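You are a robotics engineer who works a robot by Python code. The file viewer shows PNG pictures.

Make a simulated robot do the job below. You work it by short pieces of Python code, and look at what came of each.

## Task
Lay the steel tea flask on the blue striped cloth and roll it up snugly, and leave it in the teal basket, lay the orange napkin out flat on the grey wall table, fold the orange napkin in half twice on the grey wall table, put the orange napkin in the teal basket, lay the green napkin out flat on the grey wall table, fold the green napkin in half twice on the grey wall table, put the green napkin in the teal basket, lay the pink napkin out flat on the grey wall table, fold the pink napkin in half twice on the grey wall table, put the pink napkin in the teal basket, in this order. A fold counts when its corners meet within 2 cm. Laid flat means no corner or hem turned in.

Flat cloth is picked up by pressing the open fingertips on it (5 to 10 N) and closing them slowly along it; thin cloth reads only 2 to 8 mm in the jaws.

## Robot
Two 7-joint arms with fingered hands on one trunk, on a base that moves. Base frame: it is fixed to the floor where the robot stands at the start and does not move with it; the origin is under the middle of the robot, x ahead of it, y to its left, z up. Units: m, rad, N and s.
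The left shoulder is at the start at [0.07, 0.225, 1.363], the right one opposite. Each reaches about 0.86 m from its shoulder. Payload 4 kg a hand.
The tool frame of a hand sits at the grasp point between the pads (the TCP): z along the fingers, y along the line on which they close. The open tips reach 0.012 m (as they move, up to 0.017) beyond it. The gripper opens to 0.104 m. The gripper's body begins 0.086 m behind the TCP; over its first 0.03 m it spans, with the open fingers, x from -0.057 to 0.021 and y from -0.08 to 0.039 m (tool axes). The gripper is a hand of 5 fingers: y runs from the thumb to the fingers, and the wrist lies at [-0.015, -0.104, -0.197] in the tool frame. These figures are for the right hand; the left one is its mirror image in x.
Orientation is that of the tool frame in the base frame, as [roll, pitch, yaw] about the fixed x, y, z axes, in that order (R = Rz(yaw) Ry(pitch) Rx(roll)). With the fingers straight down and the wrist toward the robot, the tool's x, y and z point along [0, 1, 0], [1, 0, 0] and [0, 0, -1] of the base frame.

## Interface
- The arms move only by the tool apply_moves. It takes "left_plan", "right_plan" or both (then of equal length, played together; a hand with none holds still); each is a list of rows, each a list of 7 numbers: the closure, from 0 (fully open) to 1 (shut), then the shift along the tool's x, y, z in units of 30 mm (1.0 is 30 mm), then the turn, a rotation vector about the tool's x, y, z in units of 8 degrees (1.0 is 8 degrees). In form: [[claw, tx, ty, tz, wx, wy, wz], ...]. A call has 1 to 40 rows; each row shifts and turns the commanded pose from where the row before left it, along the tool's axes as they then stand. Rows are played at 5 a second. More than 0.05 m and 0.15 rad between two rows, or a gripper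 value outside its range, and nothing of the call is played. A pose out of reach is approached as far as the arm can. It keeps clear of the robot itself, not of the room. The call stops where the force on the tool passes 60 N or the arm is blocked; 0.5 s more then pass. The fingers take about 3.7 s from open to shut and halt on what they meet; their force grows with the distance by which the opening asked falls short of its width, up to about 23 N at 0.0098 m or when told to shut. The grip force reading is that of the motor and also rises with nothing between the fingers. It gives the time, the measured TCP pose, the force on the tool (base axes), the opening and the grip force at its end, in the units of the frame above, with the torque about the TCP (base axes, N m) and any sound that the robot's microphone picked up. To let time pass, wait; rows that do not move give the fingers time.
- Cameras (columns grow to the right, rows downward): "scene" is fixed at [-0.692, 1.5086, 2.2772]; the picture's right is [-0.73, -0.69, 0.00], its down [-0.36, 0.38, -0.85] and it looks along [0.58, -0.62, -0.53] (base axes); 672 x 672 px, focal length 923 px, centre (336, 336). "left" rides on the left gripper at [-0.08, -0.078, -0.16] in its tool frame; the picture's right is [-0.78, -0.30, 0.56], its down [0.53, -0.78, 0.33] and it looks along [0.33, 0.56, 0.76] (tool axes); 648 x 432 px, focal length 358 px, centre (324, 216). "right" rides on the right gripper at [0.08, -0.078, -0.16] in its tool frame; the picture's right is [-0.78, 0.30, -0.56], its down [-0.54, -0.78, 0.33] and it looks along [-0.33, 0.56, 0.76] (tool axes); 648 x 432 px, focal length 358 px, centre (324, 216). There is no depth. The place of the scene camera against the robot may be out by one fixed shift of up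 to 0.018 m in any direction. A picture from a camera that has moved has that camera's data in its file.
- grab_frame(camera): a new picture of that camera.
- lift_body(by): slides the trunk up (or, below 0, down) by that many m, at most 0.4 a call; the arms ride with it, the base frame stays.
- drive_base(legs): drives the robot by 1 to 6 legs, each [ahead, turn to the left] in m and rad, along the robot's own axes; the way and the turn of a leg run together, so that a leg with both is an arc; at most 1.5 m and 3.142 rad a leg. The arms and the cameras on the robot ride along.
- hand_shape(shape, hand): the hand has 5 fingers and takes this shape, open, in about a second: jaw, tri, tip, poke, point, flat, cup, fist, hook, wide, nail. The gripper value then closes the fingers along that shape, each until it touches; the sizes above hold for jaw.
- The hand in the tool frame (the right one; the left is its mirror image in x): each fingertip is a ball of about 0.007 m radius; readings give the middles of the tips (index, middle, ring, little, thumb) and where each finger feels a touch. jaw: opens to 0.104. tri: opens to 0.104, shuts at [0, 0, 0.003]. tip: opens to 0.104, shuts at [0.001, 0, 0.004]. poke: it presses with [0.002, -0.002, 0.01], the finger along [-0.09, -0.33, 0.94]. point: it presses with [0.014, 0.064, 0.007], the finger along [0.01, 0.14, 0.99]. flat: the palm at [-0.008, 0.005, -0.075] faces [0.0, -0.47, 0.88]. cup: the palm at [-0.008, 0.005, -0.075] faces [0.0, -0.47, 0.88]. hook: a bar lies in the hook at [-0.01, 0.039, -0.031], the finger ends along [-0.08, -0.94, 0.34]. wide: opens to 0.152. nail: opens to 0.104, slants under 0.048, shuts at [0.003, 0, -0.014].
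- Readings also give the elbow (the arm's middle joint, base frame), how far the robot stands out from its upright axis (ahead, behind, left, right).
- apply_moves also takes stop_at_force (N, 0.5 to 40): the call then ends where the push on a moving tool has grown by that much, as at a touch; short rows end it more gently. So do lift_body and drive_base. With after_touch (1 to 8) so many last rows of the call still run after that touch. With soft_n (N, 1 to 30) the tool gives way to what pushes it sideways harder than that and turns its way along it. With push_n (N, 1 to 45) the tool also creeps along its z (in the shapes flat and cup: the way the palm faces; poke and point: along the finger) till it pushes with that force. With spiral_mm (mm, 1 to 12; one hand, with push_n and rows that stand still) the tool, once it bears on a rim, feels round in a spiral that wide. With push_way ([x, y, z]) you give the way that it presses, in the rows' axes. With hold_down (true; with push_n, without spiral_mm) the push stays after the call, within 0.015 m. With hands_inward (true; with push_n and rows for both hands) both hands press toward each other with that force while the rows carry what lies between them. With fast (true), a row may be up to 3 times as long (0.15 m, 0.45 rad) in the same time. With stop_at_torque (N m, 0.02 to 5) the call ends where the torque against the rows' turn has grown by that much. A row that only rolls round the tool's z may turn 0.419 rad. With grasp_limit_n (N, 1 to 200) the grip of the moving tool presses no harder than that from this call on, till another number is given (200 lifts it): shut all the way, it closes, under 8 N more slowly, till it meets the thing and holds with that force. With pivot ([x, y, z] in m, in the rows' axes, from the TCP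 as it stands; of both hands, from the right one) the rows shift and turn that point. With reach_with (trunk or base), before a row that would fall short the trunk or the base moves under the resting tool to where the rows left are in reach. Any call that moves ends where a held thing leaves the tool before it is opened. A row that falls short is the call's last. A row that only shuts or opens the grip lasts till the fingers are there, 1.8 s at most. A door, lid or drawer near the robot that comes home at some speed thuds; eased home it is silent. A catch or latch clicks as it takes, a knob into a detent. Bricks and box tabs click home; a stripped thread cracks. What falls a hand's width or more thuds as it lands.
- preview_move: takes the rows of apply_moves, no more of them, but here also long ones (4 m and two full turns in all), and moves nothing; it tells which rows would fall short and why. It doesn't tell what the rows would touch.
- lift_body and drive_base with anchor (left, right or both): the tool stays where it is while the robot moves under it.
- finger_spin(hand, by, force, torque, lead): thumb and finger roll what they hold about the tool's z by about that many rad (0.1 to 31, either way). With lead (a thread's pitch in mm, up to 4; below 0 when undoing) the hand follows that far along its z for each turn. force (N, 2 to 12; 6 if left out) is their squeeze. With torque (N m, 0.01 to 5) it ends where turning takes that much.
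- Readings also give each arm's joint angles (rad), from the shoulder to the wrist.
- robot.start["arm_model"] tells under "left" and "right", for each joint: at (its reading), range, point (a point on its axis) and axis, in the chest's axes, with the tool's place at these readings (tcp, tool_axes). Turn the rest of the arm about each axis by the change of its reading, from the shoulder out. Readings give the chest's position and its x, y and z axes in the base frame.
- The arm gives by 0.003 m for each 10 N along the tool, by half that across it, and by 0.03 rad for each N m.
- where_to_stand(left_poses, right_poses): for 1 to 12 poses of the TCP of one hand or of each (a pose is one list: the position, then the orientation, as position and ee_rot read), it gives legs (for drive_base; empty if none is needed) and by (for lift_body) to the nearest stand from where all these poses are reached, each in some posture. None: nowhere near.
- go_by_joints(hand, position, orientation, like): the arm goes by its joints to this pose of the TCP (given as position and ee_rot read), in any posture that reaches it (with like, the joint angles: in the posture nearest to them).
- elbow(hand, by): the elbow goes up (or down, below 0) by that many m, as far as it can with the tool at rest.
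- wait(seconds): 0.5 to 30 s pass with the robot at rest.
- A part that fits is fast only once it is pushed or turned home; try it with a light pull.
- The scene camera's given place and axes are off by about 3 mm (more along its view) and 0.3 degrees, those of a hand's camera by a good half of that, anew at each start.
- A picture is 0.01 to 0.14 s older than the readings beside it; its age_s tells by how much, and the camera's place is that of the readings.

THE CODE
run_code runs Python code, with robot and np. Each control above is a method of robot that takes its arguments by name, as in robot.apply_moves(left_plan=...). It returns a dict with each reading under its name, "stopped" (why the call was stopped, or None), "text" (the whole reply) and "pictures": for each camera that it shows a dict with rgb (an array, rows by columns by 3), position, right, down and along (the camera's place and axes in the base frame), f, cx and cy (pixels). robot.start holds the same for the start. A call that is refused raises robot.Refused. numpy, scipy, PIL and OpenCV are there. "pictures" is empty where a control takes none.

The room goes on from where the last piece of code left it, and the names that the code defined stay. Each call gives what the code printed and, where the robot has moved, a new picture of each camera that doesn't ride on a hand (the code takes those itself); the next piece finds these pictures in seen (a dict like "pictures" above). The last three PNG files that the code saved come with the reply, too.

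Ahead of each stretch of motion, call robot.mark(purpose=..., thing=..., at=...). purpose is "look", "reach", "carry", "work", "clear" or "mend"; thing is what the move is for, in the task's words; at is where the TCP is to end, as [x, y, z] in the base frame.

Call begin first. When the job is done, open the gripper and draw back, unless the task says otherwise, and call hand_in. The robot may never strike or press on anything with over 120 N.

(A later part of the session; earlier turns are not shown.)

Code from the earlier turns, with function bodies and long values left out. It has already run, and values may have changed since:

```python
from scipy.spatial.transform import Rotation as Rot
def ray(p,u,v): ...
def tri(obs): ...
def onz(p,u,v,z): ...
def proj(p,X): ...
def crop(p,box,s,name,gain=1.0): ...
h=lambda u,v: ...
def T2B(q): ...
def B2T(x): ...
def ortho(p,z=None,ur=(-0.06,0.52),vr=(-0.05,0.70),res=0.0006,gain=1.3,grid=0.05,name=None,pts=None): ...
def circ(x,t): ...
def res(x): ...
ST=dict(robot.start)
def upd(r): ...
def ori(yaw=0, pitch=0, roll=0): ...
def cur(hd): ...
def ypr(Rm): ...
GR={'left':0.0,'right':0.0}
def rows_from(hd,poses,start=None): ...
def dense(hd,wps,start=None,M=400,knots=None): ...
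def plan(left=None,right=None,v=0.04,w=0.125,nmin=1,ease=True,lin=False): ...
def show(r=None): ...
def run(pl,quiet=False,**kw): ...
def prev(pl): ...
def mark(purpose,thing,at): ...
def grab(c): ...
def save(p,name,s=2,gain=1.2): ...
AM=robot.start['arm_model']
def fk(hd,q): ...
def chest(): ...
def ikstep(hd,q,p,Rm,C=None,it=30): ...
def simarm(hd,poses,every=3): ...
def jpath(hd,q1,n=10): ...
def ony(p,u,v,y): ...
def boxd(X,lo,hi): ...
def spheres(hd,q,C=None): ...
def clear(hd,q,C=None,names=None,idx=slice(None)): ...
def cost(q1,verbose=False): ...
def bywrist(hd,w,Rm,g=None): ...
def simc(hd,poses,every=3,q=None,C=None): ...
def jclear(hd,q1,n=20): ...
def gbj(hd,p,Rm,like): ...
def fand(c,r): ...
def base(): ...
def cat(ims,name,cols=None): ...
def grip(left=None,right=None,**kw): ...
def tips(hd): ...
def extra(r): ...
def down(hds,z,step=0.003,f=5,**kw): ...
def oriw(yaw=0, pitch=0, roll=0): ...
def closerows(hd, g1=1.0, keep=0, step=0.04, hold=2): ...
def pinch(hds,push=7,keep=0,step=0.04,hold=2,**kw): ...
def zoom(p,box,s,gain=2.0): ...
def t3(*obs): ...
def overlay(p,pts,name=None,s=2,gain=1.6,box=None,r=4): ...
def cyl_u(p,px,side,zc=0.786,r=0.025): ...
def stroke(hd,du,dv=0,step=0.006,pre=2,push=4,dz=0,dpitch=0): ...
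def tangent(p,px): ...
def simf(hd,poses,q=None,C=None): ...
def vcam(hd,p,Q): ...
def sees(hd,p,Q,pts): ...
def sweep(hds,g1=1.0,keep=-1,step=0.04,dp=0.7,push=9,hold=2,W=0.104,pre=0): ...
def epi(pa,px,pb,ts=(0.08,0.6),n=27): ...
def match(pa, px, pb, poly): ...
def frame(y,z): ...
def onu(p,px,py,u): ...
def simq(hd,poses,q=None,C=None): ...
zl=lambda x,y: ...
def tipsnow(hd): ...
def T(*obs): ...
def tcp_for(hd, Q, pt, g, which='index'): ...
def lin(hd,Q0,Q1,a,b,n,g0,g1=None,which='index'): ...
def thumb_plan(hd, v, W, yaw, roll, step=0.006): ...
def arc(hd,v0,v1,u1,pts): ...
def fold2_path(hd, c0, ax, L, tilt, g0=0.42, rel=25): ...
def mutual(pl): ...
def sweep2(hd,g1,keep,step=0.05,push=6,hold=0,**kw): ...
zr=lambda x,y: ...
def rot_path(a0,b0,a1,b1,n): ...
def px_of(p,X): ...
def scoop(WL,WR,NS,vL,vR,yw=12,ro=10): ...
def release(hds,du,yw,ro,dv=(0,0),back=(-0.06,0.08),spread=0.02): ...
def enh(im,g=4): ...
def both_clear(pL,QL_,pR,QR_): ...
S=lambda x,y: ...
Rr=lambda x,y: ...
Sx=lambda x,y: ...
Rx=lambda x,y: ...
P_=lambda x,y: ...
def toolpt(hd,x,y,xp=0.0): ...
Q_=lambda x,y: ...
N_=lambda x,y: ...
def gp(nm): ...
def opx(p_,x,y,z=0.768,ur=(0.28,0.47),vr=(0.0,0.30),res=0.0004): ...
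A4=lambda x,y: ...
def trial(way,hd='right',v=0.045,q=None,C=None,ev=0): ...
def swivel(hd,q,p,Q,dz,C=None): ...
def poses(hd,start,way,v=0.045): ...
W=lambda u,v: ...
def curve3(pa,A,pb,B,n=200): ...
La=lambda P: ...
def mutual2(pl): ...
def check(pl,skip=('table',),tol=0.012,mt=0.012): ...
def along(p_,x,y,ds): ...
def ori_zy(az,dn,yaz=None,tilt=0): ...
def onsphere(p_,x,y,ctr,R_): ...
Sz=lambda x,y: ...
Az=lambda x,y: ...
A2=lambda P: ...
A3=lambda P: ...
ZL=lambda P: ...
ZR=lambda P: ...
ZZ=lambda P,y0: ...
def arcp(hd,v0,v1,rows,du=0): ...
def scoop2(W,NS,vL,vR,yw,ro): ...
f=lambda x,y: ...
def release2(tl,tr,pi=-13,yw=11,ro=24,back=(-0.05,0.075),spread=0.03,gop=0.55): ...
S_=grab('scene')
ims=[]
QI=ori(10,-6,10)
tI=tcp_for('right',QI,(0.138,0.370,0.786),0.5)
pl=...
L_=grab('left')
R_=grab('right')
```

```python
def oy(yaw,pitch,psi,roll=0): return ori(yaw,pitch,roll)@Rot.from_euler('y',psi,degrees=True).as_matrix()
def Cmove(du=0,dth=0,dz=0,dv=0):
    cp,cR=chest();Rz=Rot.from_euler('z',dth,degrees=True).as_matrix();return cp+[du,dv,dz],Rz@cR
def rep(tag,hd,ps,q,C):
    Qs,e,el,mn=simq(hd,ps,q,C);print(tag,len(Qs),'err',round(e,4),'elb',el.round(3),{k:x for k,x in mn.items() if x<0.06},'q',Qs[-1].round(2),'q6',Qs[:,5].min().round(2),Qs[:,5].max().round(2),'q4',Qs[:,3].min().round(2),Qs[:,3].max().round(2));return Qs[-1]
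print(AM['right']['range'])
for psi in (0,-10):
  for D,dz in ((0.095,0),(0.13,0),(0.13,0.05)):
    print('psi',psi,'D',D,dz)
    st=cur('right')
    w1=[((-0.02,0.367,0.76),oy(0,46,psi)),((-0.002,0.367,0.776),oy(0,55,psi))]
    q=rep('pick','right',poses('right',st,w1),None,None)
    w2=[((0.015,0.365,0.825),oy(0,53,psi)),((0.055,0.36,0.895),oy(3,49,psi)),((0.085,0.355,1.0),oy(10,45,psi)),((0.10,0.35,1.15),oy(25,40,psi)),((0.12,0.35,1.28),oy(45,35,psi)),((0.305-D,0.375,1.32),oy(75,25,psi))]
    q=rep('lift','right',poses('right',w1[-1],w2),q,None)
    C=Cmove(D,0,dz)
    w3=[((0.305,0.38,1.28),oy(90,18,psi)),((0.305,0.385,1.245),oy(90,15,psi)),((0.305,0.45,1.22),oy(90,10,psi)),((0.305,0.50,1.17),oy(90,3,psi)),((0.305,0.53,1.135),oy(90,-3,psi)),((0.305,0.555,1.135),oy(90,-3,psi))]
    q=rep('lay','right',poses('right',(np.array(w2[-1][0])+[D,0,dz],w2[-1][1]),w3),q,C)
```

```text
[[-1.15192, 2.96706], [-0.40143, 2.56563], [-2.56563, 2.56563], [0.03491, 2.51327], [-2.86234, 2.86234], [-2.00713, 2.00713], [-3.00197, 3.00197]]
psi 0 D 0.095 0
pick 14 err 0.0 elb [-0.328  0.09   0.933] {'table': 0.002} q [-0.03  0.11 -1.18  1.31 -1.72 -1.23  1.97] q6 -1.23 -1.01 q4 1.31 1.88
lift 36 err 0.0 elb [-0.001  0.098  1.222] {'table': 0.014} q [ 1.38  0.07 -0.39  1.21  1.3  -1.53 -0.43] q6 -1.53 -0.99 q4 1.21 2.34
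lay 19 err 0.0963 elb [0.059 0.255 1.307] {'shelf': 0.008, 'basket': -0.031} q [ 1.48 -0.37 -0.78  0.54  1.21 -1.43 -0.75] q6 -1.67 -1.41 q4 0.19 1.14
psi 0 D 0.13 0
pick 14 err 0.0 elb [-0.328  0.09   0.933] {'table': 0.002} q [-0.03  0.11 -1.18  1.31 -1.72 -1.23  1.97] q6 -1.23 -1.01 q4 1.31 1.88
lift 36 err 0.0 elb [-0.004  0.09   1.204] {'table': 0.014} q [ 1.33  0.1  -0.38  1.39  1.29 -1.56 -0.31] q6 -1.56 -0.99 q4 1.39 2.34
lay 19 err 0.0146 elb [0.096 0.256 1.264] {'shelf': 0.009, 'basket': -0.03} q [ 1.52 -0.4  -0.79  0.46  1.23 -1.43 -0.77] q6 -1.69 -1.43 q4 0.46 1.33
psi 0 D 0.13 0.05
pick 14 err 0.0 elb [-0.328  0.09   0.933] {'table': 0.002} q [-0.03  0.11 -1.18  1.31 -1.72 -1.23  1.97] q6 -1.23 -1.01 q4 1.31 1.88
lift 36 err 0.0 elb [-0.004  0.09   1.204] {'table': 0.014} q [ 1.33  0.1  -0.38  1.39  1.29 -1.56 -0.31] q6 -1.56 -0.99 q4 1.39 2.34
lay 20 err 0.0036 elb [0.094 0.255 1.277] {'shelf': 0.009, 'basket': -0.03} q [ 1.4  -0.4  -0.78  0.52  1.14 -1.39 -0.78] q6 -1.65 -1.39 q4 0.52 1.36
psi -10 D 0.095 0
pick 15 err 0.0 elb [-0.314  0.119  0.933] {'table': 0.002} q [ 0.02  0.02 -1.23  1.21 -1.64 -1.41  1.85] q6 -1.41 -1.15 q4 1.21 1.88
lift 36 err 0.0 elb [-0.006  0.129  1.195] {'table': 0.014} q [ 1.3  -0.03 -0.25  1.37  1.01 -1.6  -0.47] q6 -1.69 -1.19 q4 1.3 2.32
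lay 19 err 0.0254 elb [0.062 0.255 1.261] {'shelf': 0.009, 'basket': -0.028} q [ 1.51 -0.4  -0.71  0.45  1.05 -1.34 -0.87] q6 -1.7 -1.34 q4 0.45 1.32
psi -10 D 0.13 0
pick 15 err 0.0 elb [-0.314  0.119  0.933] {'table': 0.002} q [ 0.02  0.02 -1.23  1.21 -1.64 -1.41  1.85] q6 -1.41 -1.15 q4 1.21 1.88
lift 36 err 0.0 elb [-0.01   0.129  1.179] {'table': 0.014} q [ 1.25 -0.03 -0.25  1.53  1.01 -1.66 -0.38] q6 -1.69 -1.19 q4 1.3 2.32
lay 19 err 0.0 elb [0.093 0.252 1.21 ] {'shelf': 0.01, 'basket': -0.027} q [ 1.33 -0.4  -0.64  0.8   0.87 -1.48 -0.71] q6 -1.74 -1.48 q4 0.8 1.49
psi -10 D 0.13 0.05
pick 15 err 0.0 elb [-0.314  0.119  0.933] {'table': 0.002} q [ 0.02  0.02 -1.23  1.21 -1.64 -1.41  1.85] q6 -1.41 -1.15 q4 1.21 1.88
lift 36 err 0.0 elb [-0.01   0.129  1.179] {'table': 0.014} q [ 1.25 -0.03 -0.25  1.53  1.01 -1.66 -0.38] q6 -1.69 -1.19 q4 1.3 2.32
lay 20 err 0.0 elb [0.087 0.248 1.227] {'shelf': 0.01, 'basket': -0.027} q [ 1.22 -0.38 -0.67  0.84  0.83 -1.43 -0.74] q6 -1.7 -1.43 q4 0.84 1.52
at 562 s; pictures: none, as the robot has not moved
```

```python
def Carc(D,th):
    cp,cR=chest();t=np.radians(th);d=np.array([D*np.sinc(t/np.pi),D*(1-np.cos(t))/t if t else 0,0]);Rz=Rot.from_euler('z',th,degrees=True).as_matrix()
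    b=np.array([*base()[:2],0]);d=cR@d
    fwd=lambda p:Rz@(np.asarray(p)-b)+b+d
    inv=lambda p:Rz.T@(np.asarray(p)-b-d)+b
    return (fwd(cp),Rz@cR),fwd,inv,Rz
for psi in (0,-6,-10):
  for D,th in ((0.12,10),(0.12,16),(0.14,0)):
    C,fw,iv,Rz=Carc(D,th)
    print('psi',psi,'D',D,th,'pre',iv((0.305,0.375,1.32)).round(3),'left',clear('left',ST['left_joint angles'],C))
    st=cur('right')
    w1=[((-0.02,0.367,0.76),oy(0,46,psi)),((-0.002,0.367,0.776),oy(0,55,psi))]
    q=simq('right',poses('right',st,w1))[0][-1]
    e=iv((0.305,0.375,1.32))
    w2=[((0.015,0.365,0.825),oy(0,53,psi)),((0.055,0.355,0.895),oy(3,49,psi)),((0.085,0.335,1.0),oy(10,45,psi)),((0.10,0.31,1.15),oy(25,40,psi)),((0.12,e[1]+0.01,1.28),oy(45,33,psi)),(e,oy(85-th,22,psi))]
    q=rep('lift','right',poses('right',w1[-1],w2),q,None)
    w3=[((0.305,0.38,1.28),oy(90,18,psi)),((0.305,0.385,1.245),oy(90,15,psi)),((0.305,0.45,1.22),oy(90,10,psi)),((0.305,0.50,1.17),oy(90,3,psi)),((0.305,0.53,1.135),oy(90,-3,psi)),((0.305,0.555,1.135),oy(90,-3,psi))]
    q=rep('lay','right',poses('right',(fw(e),Rz@w2[-1][1]),w3),q,C)
```

```text
psi 0 D 0.12 10 pre [0.183 0.26  1.32 ] left {'wall': 0.636, 'back': 0.362, 'shelf': 0.19, 'basket': 0.212, 'table': 0.082, 'fan': 0.064}
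lift 36 err 0.0 elb [-0.017  0.004  1.219] {'wall': 0.037, 'table': 0.014} q [ 1.36  0.36 -0.41  1.37  1.53 -1.63 -0.41] q6 -1.63 -0.99 q4 1.37 2.4
lay 18 err 0.0 elb [0.139 0.238 1.219] {'shelf': 0.01, 'basket': -0.029} q [ 1.39 -0.08 -0.82  0.89  1.23 -1.51 -0.56] q6 -1.66 -1.51 q4 0.89 1.36
psi 0 D 0.12 16 pre [0.172 0.194 1.32 ] left {'wall': 0.678, 'back': 0.398, 'shelf': 0.218, 'basket': 0.241, 'table': 0.098, 'fan': 0.04}
lift 37 err 0.0 elb [-0.04  -0.047  1.212] {'wall': -0.004, 'table': 0.014} q [ 1.32  0.53 -0.38  1.47  1.59 -1.63 -0.36] q6 -1.63 -0.99 q4 1.4 2.4
lay 18 err 0.0 elb [0.164 0.23  1.201] {'shelf': 0.01, 'basket': -0.029} q [ 1.33  0.11 -0.81  1.09  1.25 -1.54 -0.47] q6 -1.66 -1.54 q4 1.09 1.48
psi 0 D 0.14 0 pre [0.165 0.372 1.32 ] left {'wall': 0.559, 'back': 0.291, 'shelf': 0.146, 'basket': 0.17, 'table': 0.078, 'fan': 0.056}
lift 40 err 0.0 elb [-0.001  0.087  1.227] {'table': 0.014} q [ 1.4   0.11 -0.44  1.26  1.47 -1.62 -0.46] q6 -1.62 -0.99 q4 1.26 2.4
lay 18 err 0.0 elb [0.11  0.251 1.247] {'shelf': 0.01, 'basket': -0.029} q [ 1.47 -0.37 -0.81  0.61  1.22 -1.45 -0.69] q6 -1.66 -1.45 q4 0.61 1.25
psi -6 D 0.12 10 pre [0.183 0.26  1.32 ] left {'wall': 0.636, 'back': 0.362, 'shelf': 0.19, 'basket': 0.212, 'table': 0.082, 'fan': 0.064}
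lift 36 err 0.0 elb [-0.015  0.023  1.201] {'wall': 0.051, 'table': 0.014} q [ 1.31  0.3  -0.3   1.46  1.37 -1.68 -0.42] q6 -1.68 -1.11 q4 1.34 2.4
lay 18 err 0.0 elb [0.134 0.24  1.196] {'shelf': 0.01, 'basket': -0.028} q [ 1.31 -0.09 -0.73  1.02  1.06 -1.54 -0.56] q6 -1.71 -1.54 q4 1.02 1.46
psi -6 D 0.12 16 pre [0.172 0.194 1.32 ] left {'wall': 0.678, 'back': 0.398, 'shelf': 0.218, 'basket': 0.241, 'table': 0.098, 'fan': 0.04}
lift 37 err 0.0 elb [-0.035 -0.028  1.194] {'wall': 0.01, 'table': 0.014} q [ 1.27  0.46 -0.26  1.56  1.43 -1.69 -0.37] q6 -1.69 -1.11 q4 1.34 2.41
lay 18 err 0.0 elb [0.157 0.235 1.179] {'shelf': 0.01, 'basket': -0.028} q [ 1.26  0.09 -0.72  1.2   1.08 -1.58 -0.48] q6 -1.72 -1.58 q4 1.2 1.57
psi -6 D 0.14 0 pre [0.165 0.372 1.32 ] left {'wall': 0.559, 'back': 0.291, 'shelf': 0.146, 'basket': 0.17, 'table': 0.078, 'fan': 0.056}
lift 40 err 0.0 elb [-0.003  0.104  1.209] {'table': 0.014} q [ 1.34  0.05 -0.34  1.36  1.3  -1.67 -0.47] q6 -1.67 -1.11 q4 1.34 2.4
lay 18 err 0.0 elb [0.11  0.245 1.22 ] {'shelf': 0.01, 'basket': -0.028} q [ 1.37 -0.36 -0.74  0.79  1.03 -1.48 -0.66] q6 -1.7 -1.48 q4 0.79 1.35
psi -10 D 0.12 10 pre [0.183 0.26  1.32 ] left {'wall': 0.636, 'back': 0.362, 'shelf': 0.19, 'basket': 0.212, 'table': 0.082, 'fan': 0.064}
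lift 36 err 0.0 elb [-0.014  0.038  1.19 ] {'table': 0.014} q [ 1.27  0.25 -0.23  1.52  1.26 -1.72 -0.44] q6 -1.72 -1.18 q4 1.3 2.4
lay 18 err 0.0 elb [0.129 0.243 1.18 ] {'shelf': 0.01, 'basket': -0.027} q [ 1.26 -0.1  -0.68  1.1   0.94 -1.56 -0.58] q6 -1.74 -1.56 q4 1.1 1.53
psi -10 D 0.12 16 pre [0.172 0.194 1.32 ] left {'wall': 0.678, 'back': 0.398, 'shelf': 0.218, 'basket': 0.241, 'table': 0.098, 'fan': 0.04}
lift 37 err 0.0 elb [-0.031 -0.014  1.184] {'wall': 0.02, 'table': 0.014} q [ 1.24  0.41 -0.19  1.62  1.32 -1.74 -0.38] q6 -1.74 -1.18 q4 1.3 2.42
lay 18 err 0.0 elb [0.152 0.239 1.165] {'shelf': 0.01, 'basket': -0.027} q [ 1.22  0.06 -0.67  1.27  0.97 -1.6  -0.5 ] q6 -1.75 -1.6 q4 1.27 1.63
psi -10 D 0.14 0 pre [0.165 0.372 1.32 ] left {'wall': 0.559, 'back': 0.291, 'shelf': 0.146, 'basket': 0.17, 'table': 0.078, 'fan': 0.056}
lift 40 err 0.0 elb [-0.005  0.117  1.198] {'table': 0.014} q [ 1.31  0.01 -0.28  1.43  1.19 -1.7  -0.49] q6 -1.7 -1.18 q4 1.3 2.4
lay 18 err 0.0 elb [0.107 0.245 1.203] {'shelf': 0.01, 'basket': -0.027} q [ 1.32 -0.36 -0.7   0.89  0.92 -1.49 -0.66] q6 -1.72 -1.49 q4 0.89 1.42
at 562 s; pictures: none, as the robot has not moved
```

```python
show()
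PSI=-7;vm=0.368
def crease_rows(W,NS,v,psi):
    p,Q0=cur('right');a=tips('right')[4];g0=GR['right'];o=[]
    for (u,z,g1,pi),n in zip(W,NS):
        Q1=oy(0,pi,psi);b=np.array([u,v,z]);o+=lin('right',Q0,Q1,a,b,n,g0,g1,'thumb');Q0,a,g0=Q1,b,g1
    return o
p,Q=cur('right');t=tips('right')[4]
Qa=ori(9,0,8);x=lin('right',Q,Qa,t,t+[0,0.002,0.002],1,0.5,0.5,'thumb')
o=[];Q0,a,g0=Qa,t+[0,0.002,0.002],0.5
for (u,z,g1,pi),n in zip([(-0.045,0.733,.42,46),(-0.0105,0.741,.5,48),(-0.009,0.756,.66,50),(-0.006,0.765,.77,52)],[7,3,3,3]):
    Q1=oy(0,pi,PSI);b=np.array([u,vm,z]);o+=lin('right',Q0,Q1,a,b,n,g0,g1,'thumb');Q0,a,g0=Q1,b,g1
pl={'right':x+o}
for a in pl['right']:
    y=0.052*(1-a[2])+0.007;print('idx',(a[0]+a[1]@[0,y,0.0036]).round(3),'th',(a[0]+a[1]@[0,-y,0.0036]).round(3))
if check(pl) and prev(pl):
    mark('reach','crease of the folded green napkin',pl['right'][-1][0])
    r=run(pl);print(tips('right')[[0,4]])
    L_=grab('left');R_=grab('right')
    save(L_,'l.png',1.5,1.5);save(R_,'r.png',1.5,1.5)
```

```text
left p [-0.04    0.5604  0.8694] ypr [-25.2  20.  -10.3] w 0.0517 gf 0.0 F [ 1.5 -0.  -0.7] elb [-0.314  0.879  1.192] q [0.248, 1.396, -1.218, 2.236, -0.714, -0.401, 1.911]
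right p [-0.0261  0.3597  0.7764] ypr [10.1 -5.4 10.1] w 0.0522 gf 0.0 F [0.4 0.1 3.7] elb [-0.271  0.037  0.945] q [0.112, 0.267, -0.934, 1.892, -0.056, -1.246, 0.902]
stopped None clock 561.8 chest [-0.3964  0.3305  1.2638]
idx [0.005 0.367 0.779] th [-0.06   0.356  0.779]
idx [0.009 0.366 0.78 ] th [-0.058  0.358  0.772]
idx [0.011 0.366 0.781] th [-0.056  0.36   0.766]
idx [0.012 0.366 0.782] th [-0.053  0.361  0.759]
idx [0.012 0.366 0.784] th [-0.051  0.363  0.753]
idx [0.011 0.366 0.785] th [-0.049  0.365  0.746]
idx [0.009 0.367 0.786] th [-0.047  0.366  0.74 ]
idx [0.007 0.368 0.786] th [-0.045  0.368  0.733]
idx [0.016 0.368 0.788] th [-0.034  0.368  0.736]
idx [0.025 0.368 0.789] th [-0.022  0.368  0.738]
idx [0.034 0.368 0.79 ] th [-0.01   0.368  0.741]
idx [0.03  0.368 0.791] th [-0.01   0.368  0.746]
idx [0.026 0.368 0.793] th [-0.01   0.368  0.751]
idx [0.023 0.368 0.794] th [-0.009  0.368  0.756]
idx [0.021 0.368 0.794] th [-0.008  0.368  0.759]
idx [0.019 0.368 0.795] th [-0.007  0.368  0.762]
idx [0.017 0.368 0.795] th [-0.006  0.368  0.765]
right 17 err 0.0001 elb [-0.321  0.107  0.933] {'table': 0.01} q [-0.    0.06 -1.19  1.32 -1.61 -1.31  1.8 ] |q6|max 1.31
between arms 0.095
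OK
17 rows: ['every row is in reach']
left p [-0.0397  0.5605  0.8693] ypr [-25.2  20.  -10.3] w 0.0517 gf 0.1 F [ 1.7  0.1 -0.3] elb [-0.314  0.879  1.192] q [0.248, 1.396, -1.218, 2.234, -0.714, -0.401, 1.911]
right p [0.0027 0.367  0.7795] ypr [-5.6 51.7 -4.5] w 0.0239 gf 0.0 F [-1.9  1.9 -1.1] elb [-0.315  0.104  0.933] q [-0.005, 0.066, -1.206, 1.328, -1.604, -1.33, 1.801]
stopped None clock 565.7 chest [-0.3961  0.3305  1.264 ]
 err right [-0.0001 -0.0014 -0.0026] 0.5
[[ 0.017   0.3656  0.791 ]
 [-0.0065  0.3668  0.7618]]
at 566 s; pictures: scene, l.png, r.png
```

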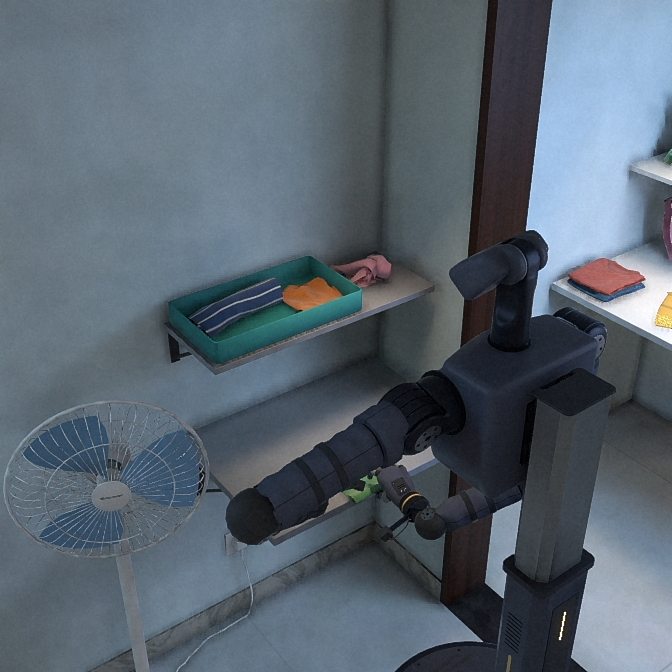

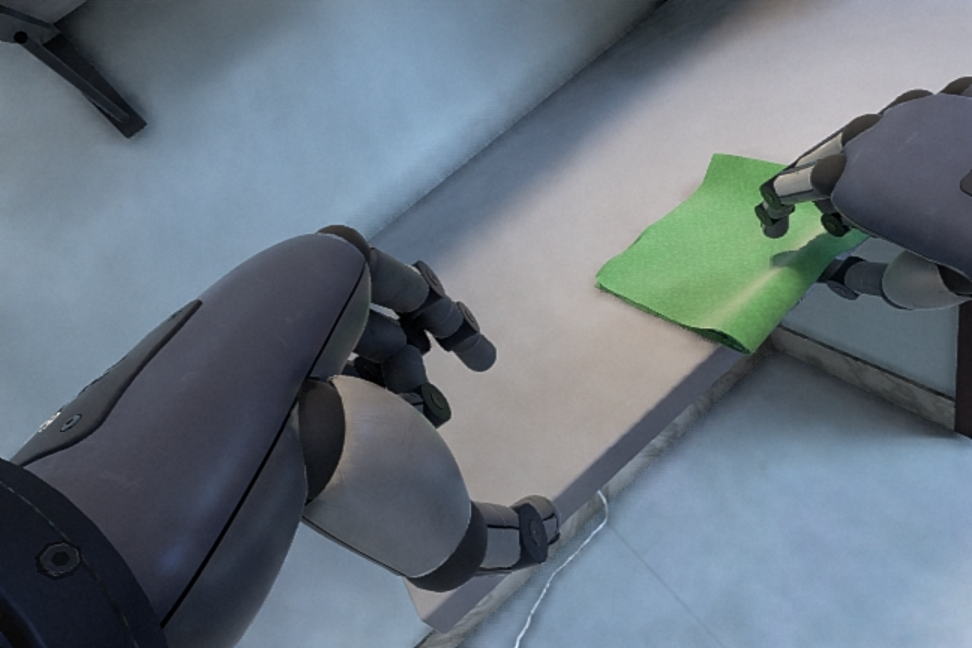

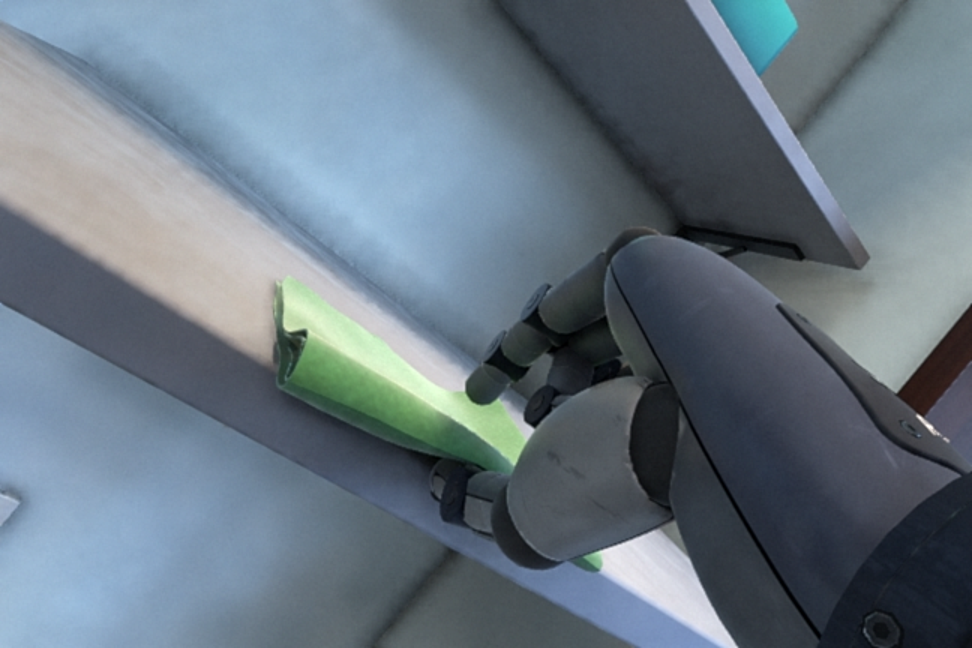

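```python
pl={'right':crease_rows([(-0.0055,0.767,.85,53),(-0.003,0.7695,1.0,55),(-0.003,0.7695,1.0,55)],[2,3,4],vm,PSI)}
mark('reach','crease of the folded green napkin',pl['right'][-1][0])
r=run(pl);print(tips('right')[[0,4]],np.linalg.norm(tips('right')[0]-tips('right')[4]))
L_=grab('left');R_=grab('right')
save(L_,'l.png',1.5,1.5);save(R_,'r.png',1.5,1.5)
```

```text
left p [-0.0397  0.5605  0.8693] ypr [-25.2  20.  -10.3] w 0.0517 gf 0.0 F [ 2.  -0.5  0.2] elb [-0.314  0.879  1.192] q [0.248, 1.396, -1.218, 2.234, -0.714, -0.401, 1.911]
right p [-0.0016  0.369   0.7772] ypr [-5.8 55.1 -3.9] w 0.0 gf 8.2 F [-0.7  1.2 -0.9] elb [-0.314  0.11   0.934] q [0.003, 0.049, -1.232, 1.255, -1.667, -1.377, 1.88]
stopped None clock 568.3 chest [-0.3962  0.3306  1.264 ]
 err right [ 0.0003  0.0006 -0.0001] 0.2
[[ 0.0061  0.3703  0.7798]
 [-0.0025  0.3694  0.7683]] 0.014437797615980073
at 568 s; pictures: scene, l.png, r.png
```

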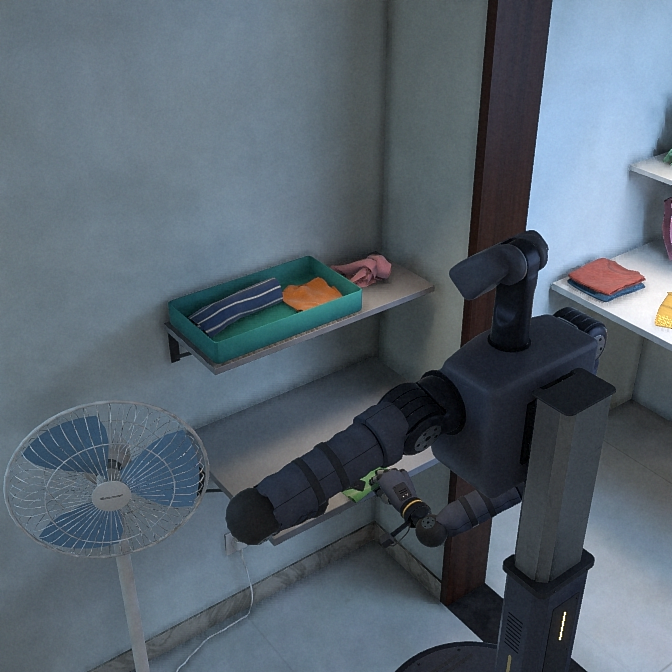

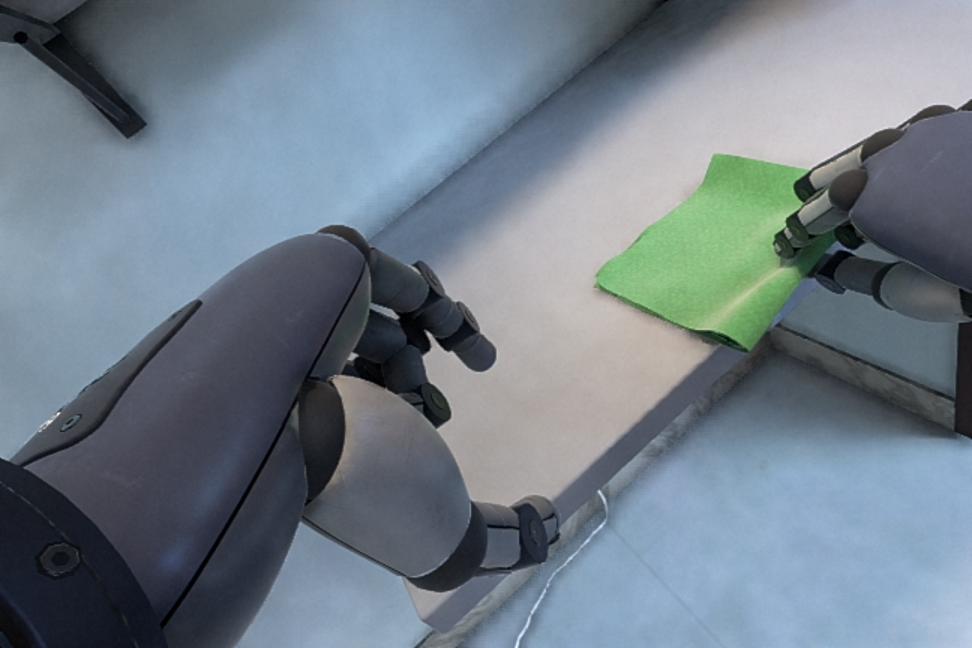

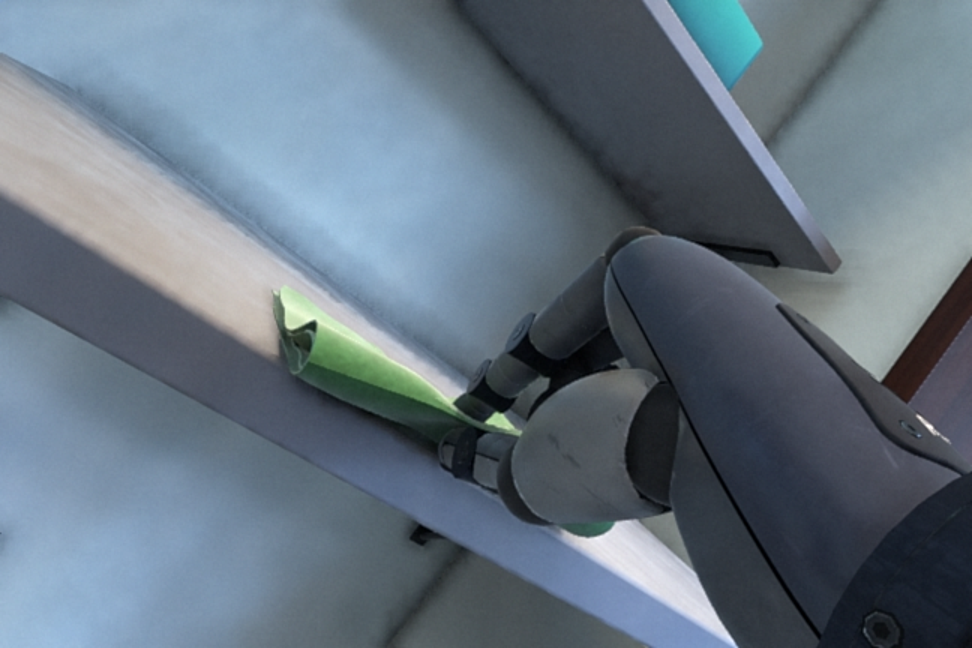

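```python
pl=plan(right=[((0.015,0.368,0.825),oy(0,52,PSI)),((0.055,0.363,0.89),oy(3,46,PSI)),((0.075,0.355,0.945),oy(7,41,PSI))],v=0.022)
if check(pl) and prev(pl):
    mark('carry','folded green napkin',(0.305,0.53,1.135))
    r=run(pl)
    L_=grab('left');R_=grab('right')
    save(L_,'l.png',1.5,1.5);save(R_,'r.png',1.5,1.5)
```

```text
right 10 err 0.0 elb [-0.282  0.081  0.937] {'table': 0.016} q [ 0.1   0.13 -0.98  1.98 -0.99 -1.16  0.98] |q6|max 1.35
between arms 0.088
OK
10 rows: ['every row is in reach']
left p [-0.0395  0.5604  0.8692] ypr [-25.2  20.  -10.3] w 0.0517 gf 0.0 F [ 2.  -0.7 -0.4] elb [-0.314  0.879  1.192] q [0.248, 1.396, -1.218, 2.234, -0.716, -0.401, 1.911]
right p [0.0747 0.3551 0.9447] ypr [ 2.6 41.6 -5.7] w 0.0 gf 8.3 F [-1.3  1.2 -2.6] elb [-0.275  0.075  0.938] q [0.103, 0.15, -1.005, 1.991, -1.009, -1.178, 0.997]
stopped None clock 570.7 chest [-0.3958  0.3305  1.2641]
 err right [-0.0003  0.0001 -0.0003] 0.6
at 572 s; pictures: scene, l.png, r.png
```

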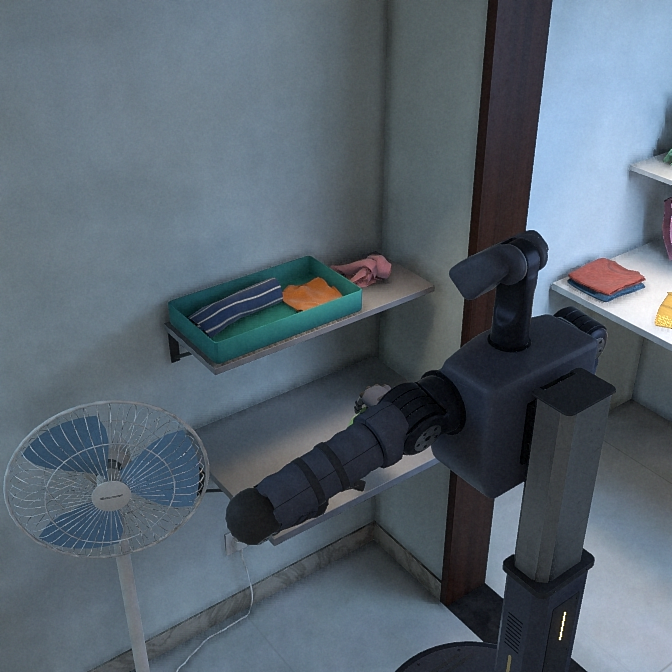

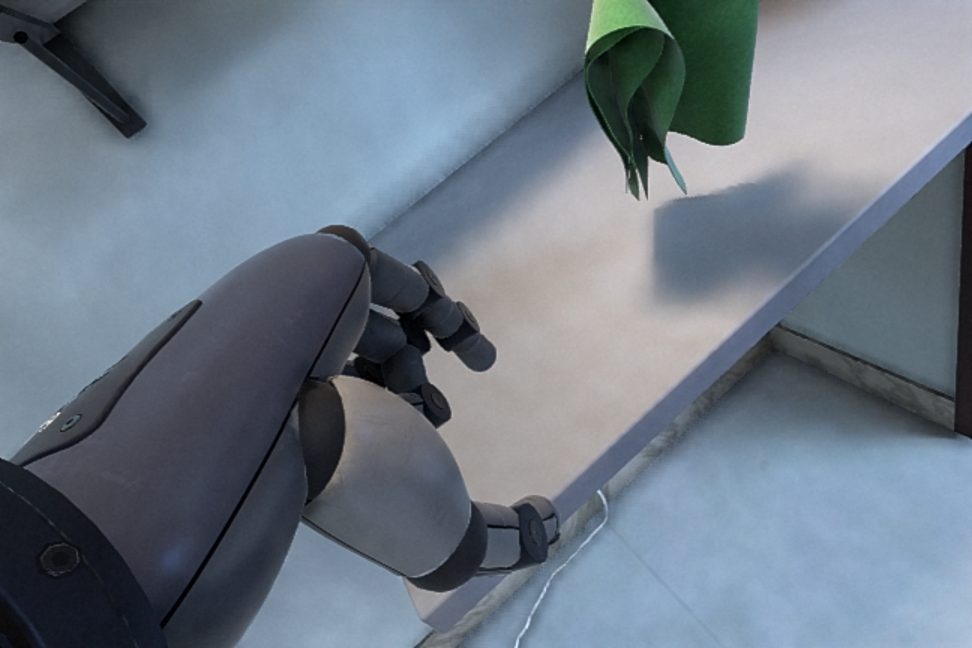

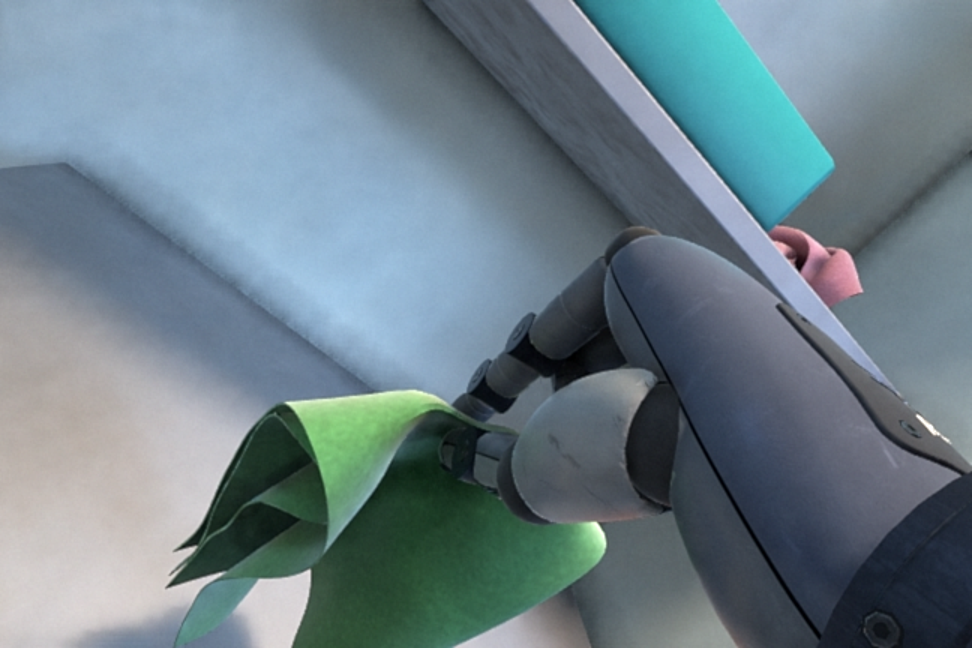

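```python
D,TH=0.13,5
C,fw,iv,Rz=Carc(D,TH)
e=iv((0.310,0.372,1.325));print(e)
pl=plan(right=[((0.088,0.345,1.04),oy(16,38,PSI)),((0.098,0.33,1.17),oy(32,35,PSI)),((0.12,e[1]+0.005,1.29),oy(58,29,PSI)),(e,oy(88-TH,21,PSI))],
        left=[((-0.055,0.555,0.865),ori(-20,24,-8),0.5),((-0.07,0.55,0.86),ori(-14,29,-5),0.5),((-0.085,0.545,0.855),ori(-8,34,-2),0.5),((-0.09,0.545,0.855),ori(-5,36,0),0.5)],v=0.03,w=0.1)
ok=check(pl);prev(pl)
qL=simq('left',pl['left'])[0][-1];qR=simq('right',pl['right'])[0][-1]
print('after drive',clear('left',qL,C),clear('right',qR,C))
w3=[((0.31,0.378,1.28),oy(90,18,PSI)),((0.31,0.385,1.245),oy(90,15,PSI)),((0.31,0.45,1.22),oy(90,10,PSI)),((0.31,0.50,1.17),oy(90,3,PSI)),((0.31,0.53,1.135),oy(90,-3,PSI)),((0.31,0.555,1.135),oy(90,-3,PSI))]
q=rep('lay','right',poses('right',(fw(e),Rz@pl['right'][-1][1]),w3),qR,C)
```

```text
[0.1811 0.3128 1.325 ]
left 18 err 0.0001 elb [-0.352  0.844  1.1  ] {} q [-0.08  1.11 -1.3   2.24 -1.23 -1.17  1.92] |q6|max 1.17
right 18 err 0.0 elb [-0.003  0.08   1.211] {} q [ 1.35  0.12 -0.25  1.35  1.29 -1.76 -0.53] |q6|max 1.76
between arms 0.111
OK
18 rows: ['every row is in reach']
after drive {'wall': 0.555, 'back': 0.383, 'shelf': 0.219, 'basket': 0.24, 'table': 0.054, 'fan': 0.133} {'wall': 0.1, 'back': 0.101, 'shelf': 0.069, 'basket': 0.082, 'table': 0.396, 'fan': 0.353}
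lay 18 err 0.0 elb [0.12  0.249 1.201] {'shelf': 0.01, 'basket': -0.027} q [ 1.32 -0.25 -0.67  0.91  0.96 -1.53 -0.64] q6 -1.76 -1.53 q4 0.91 1.41
at 572 s; pictures: scene
```

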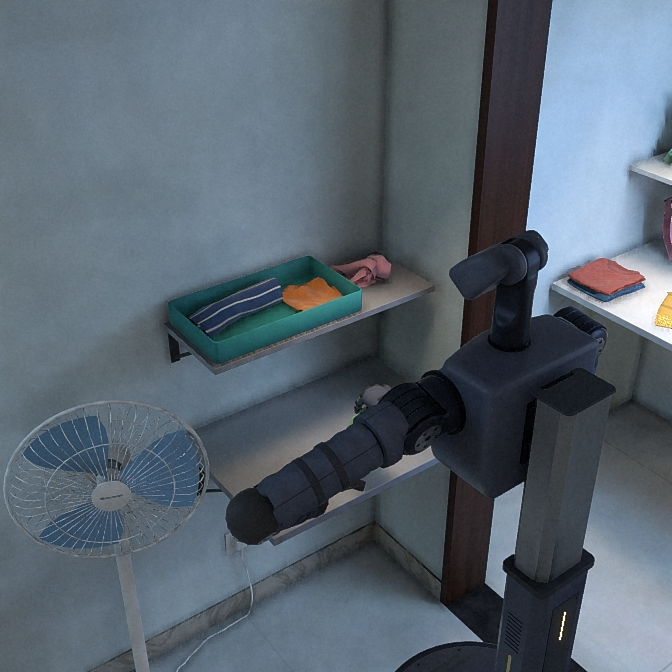

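```python
mark('carry','folded green napkin',(0.31,0.53,1.135))
r=run(pl)
R_=grab('right');S_=grab('scene')
save(R_,'r.png',1.5,1.5);cat([zoom(S_,(230,190,450,390),4.5,1.8)],'z.png')
```

```text
left p [-0.0907  0.5449  0.8547] ypr [-4.8 36.   0. ] w 0.0517 gf 0.0 F [ 2.9 -0.3 -1.2] elb [-0.349  0.843  1.1  ] q [-0.096, 1.108, -1.304, 2.239, -1.251, -1.189, 1.927]
right p [0.1824 0.3103 1.3245] ypr [80.2 21.7 -6.3] w 0.0 gf 7.7 F [-1.6 -0.6  1.6] elb [0.001 0.047 1.217] q [1.365, 0.232, -0.384, 1.393, 1.429, -1.644, -0.478]
stopped None clock 576.5 chest [-0.3961  0.3303  1.2647]
 err left [-0.0007 -0.0001 -0.0003] 0.2
 err right [ 0.0013 -0.0025 -0.0005] 0.7
at 578 s; pictures: scene, r.png, z.png
```

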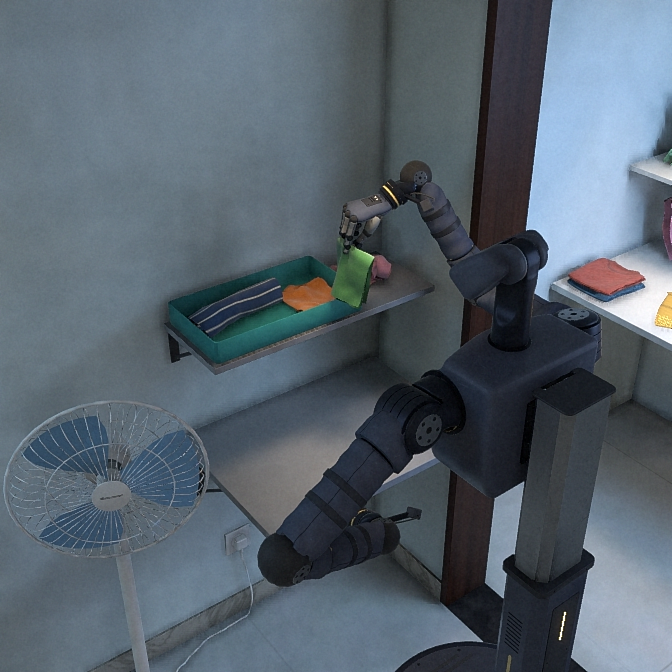

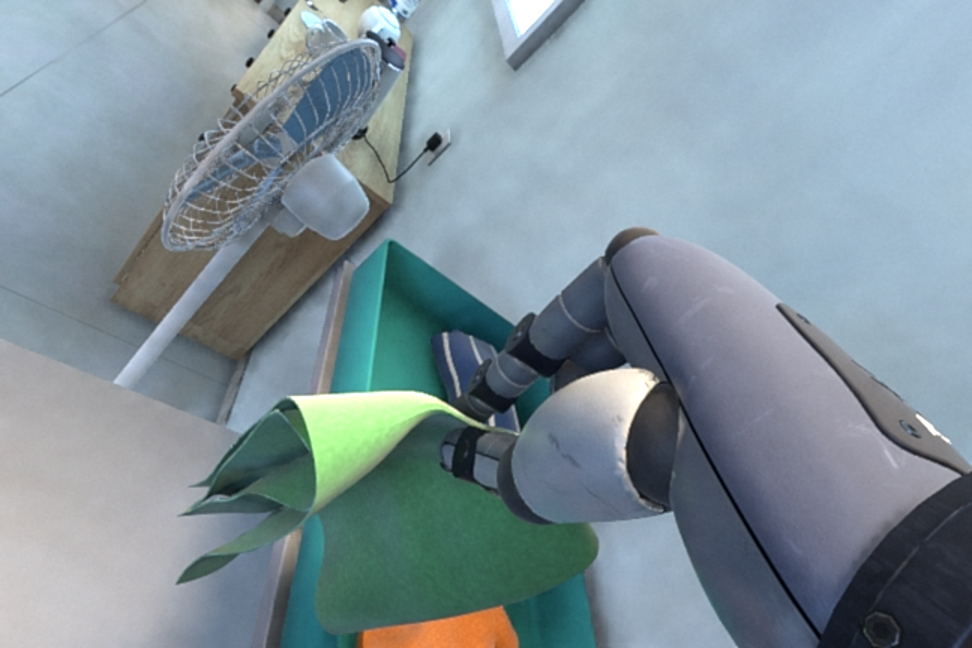

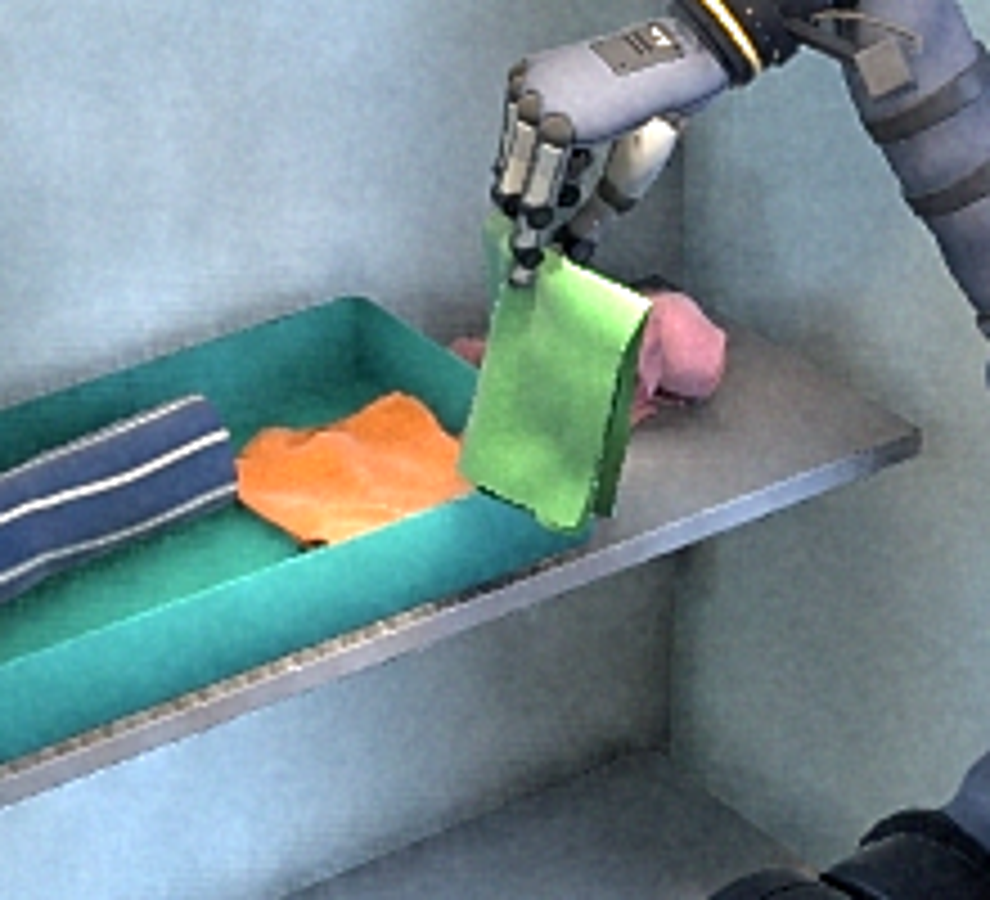

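```python
ti=tips('right')[0];pp=proj(S_,T2B(ti));print(pp,(230+521/4.5,190+275/4.5))
off=pp-np.array([230+521/4.5,190+275/4.5]);print(off)
sz=lambda x,y:tuple(np.array([230+x/4.5,190+y/4.5])+off)
p,Q=cur('right')
for nm,a,b in (('idx side',(583,530),(190,486)),('mid',(588,524),(178,516)),('thumb side',(612,516),(177,583)),('crease end',(652,303),(288,397)),('hem mid',(462,470),(325,630))):
    x,e=T((S_,*sz(*a)),(R_,*f(*b)));print(nm,x,(x-p).round(3),e)
```

```text
[345.4511 253.9572] (345.77777777777777, 251.11111111111111)
[-0.3267  2.8461]
idx side [0.129  0.3197 1.2   ] [-0.053  0.009 -0.125] [0.0029 0.0029]
mid [0.1326 0.3102 1.1965] [-0.05  -0.    -0.128] [0.0005 0.0005]
thumb side [0.1428 0.2874 1.1891] [-0.04  -0.023 -0.135] [0.0002 0.0002]
crease end [0.1132 0.2868 1.3251] [-0.069 -0.023  0.001] [0.0008 0.0008]
hem mid [0.2424 0.2993 1.1646] [ 0.06  -0.011 -0.16 ] [0.0137 0.0137]
at 578 s; pictures: none, as the robot has not moved
```

```python
C,fw,iv,Rz=Carc(D,TH)
print('pred',fw(cur('right')[0]),clear('right',ST['right_joint angles'],C),clear('left',ST['left_joint angles'],C))
B0=base()
mark('carry','folded green napkin',(0.312,0.53,1.135))
r=upd(robot.drive_base(legs=[[D,float(np.radians(TH))]]));show();print(base(),B0)
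R_=grab('right');S_=grab('scene')
save(R_,'r.png',1.5,1.5);cat([zoom(S_,(170,170,410,380),4.5,1.8)],'z.png')
```

```text
pred [0.3115 0.3696 1.3245] {'wall': 0.064, 'back': 0.108, 'shelf': 0.076, 'basket': 0.112, 'table': 0.403, 'fan': 0.358} {'wall': 0.556, 'back': 0.389, 'shelf': 0.224, 'basket': 0.245, 'table': 0.057, 'fan': 0.134}
left p [0.0205 0.5805 0.8542] ypr [ 0.3 35.9  0. ] w 0.0517 gf 0.0 F [ 0.8  0.7 -1.1] elb [-0.264  0.854  1.101] q [-0.096, 1.108, -1.304, 2.241, -1.251, -1.189, 1.927]
right p [0.3138 0.3704 1.3231] ypr [85.1 21.2 -6.1] w 0.0 gf 7.7 F [-1.1 -1.5  2. ] elb [0.154 0.091 1.218] q [1.368, 0.23, -0.387, 1.388, 1.429, -1.648, -0.475]
stopped None clock 579.6 chest [-0.2646  0.34    1.2646]
(np.float64(-0.26381223925180314), np.float64(0.33872688470351653), np.float64(0.11172060328089721)) (np.float64(-0.39681621659624866), np.float64(0.3292747944289679), np.float64(0.025720603280897203))
at 581 s; pictures: scene, r.png, z.png
```

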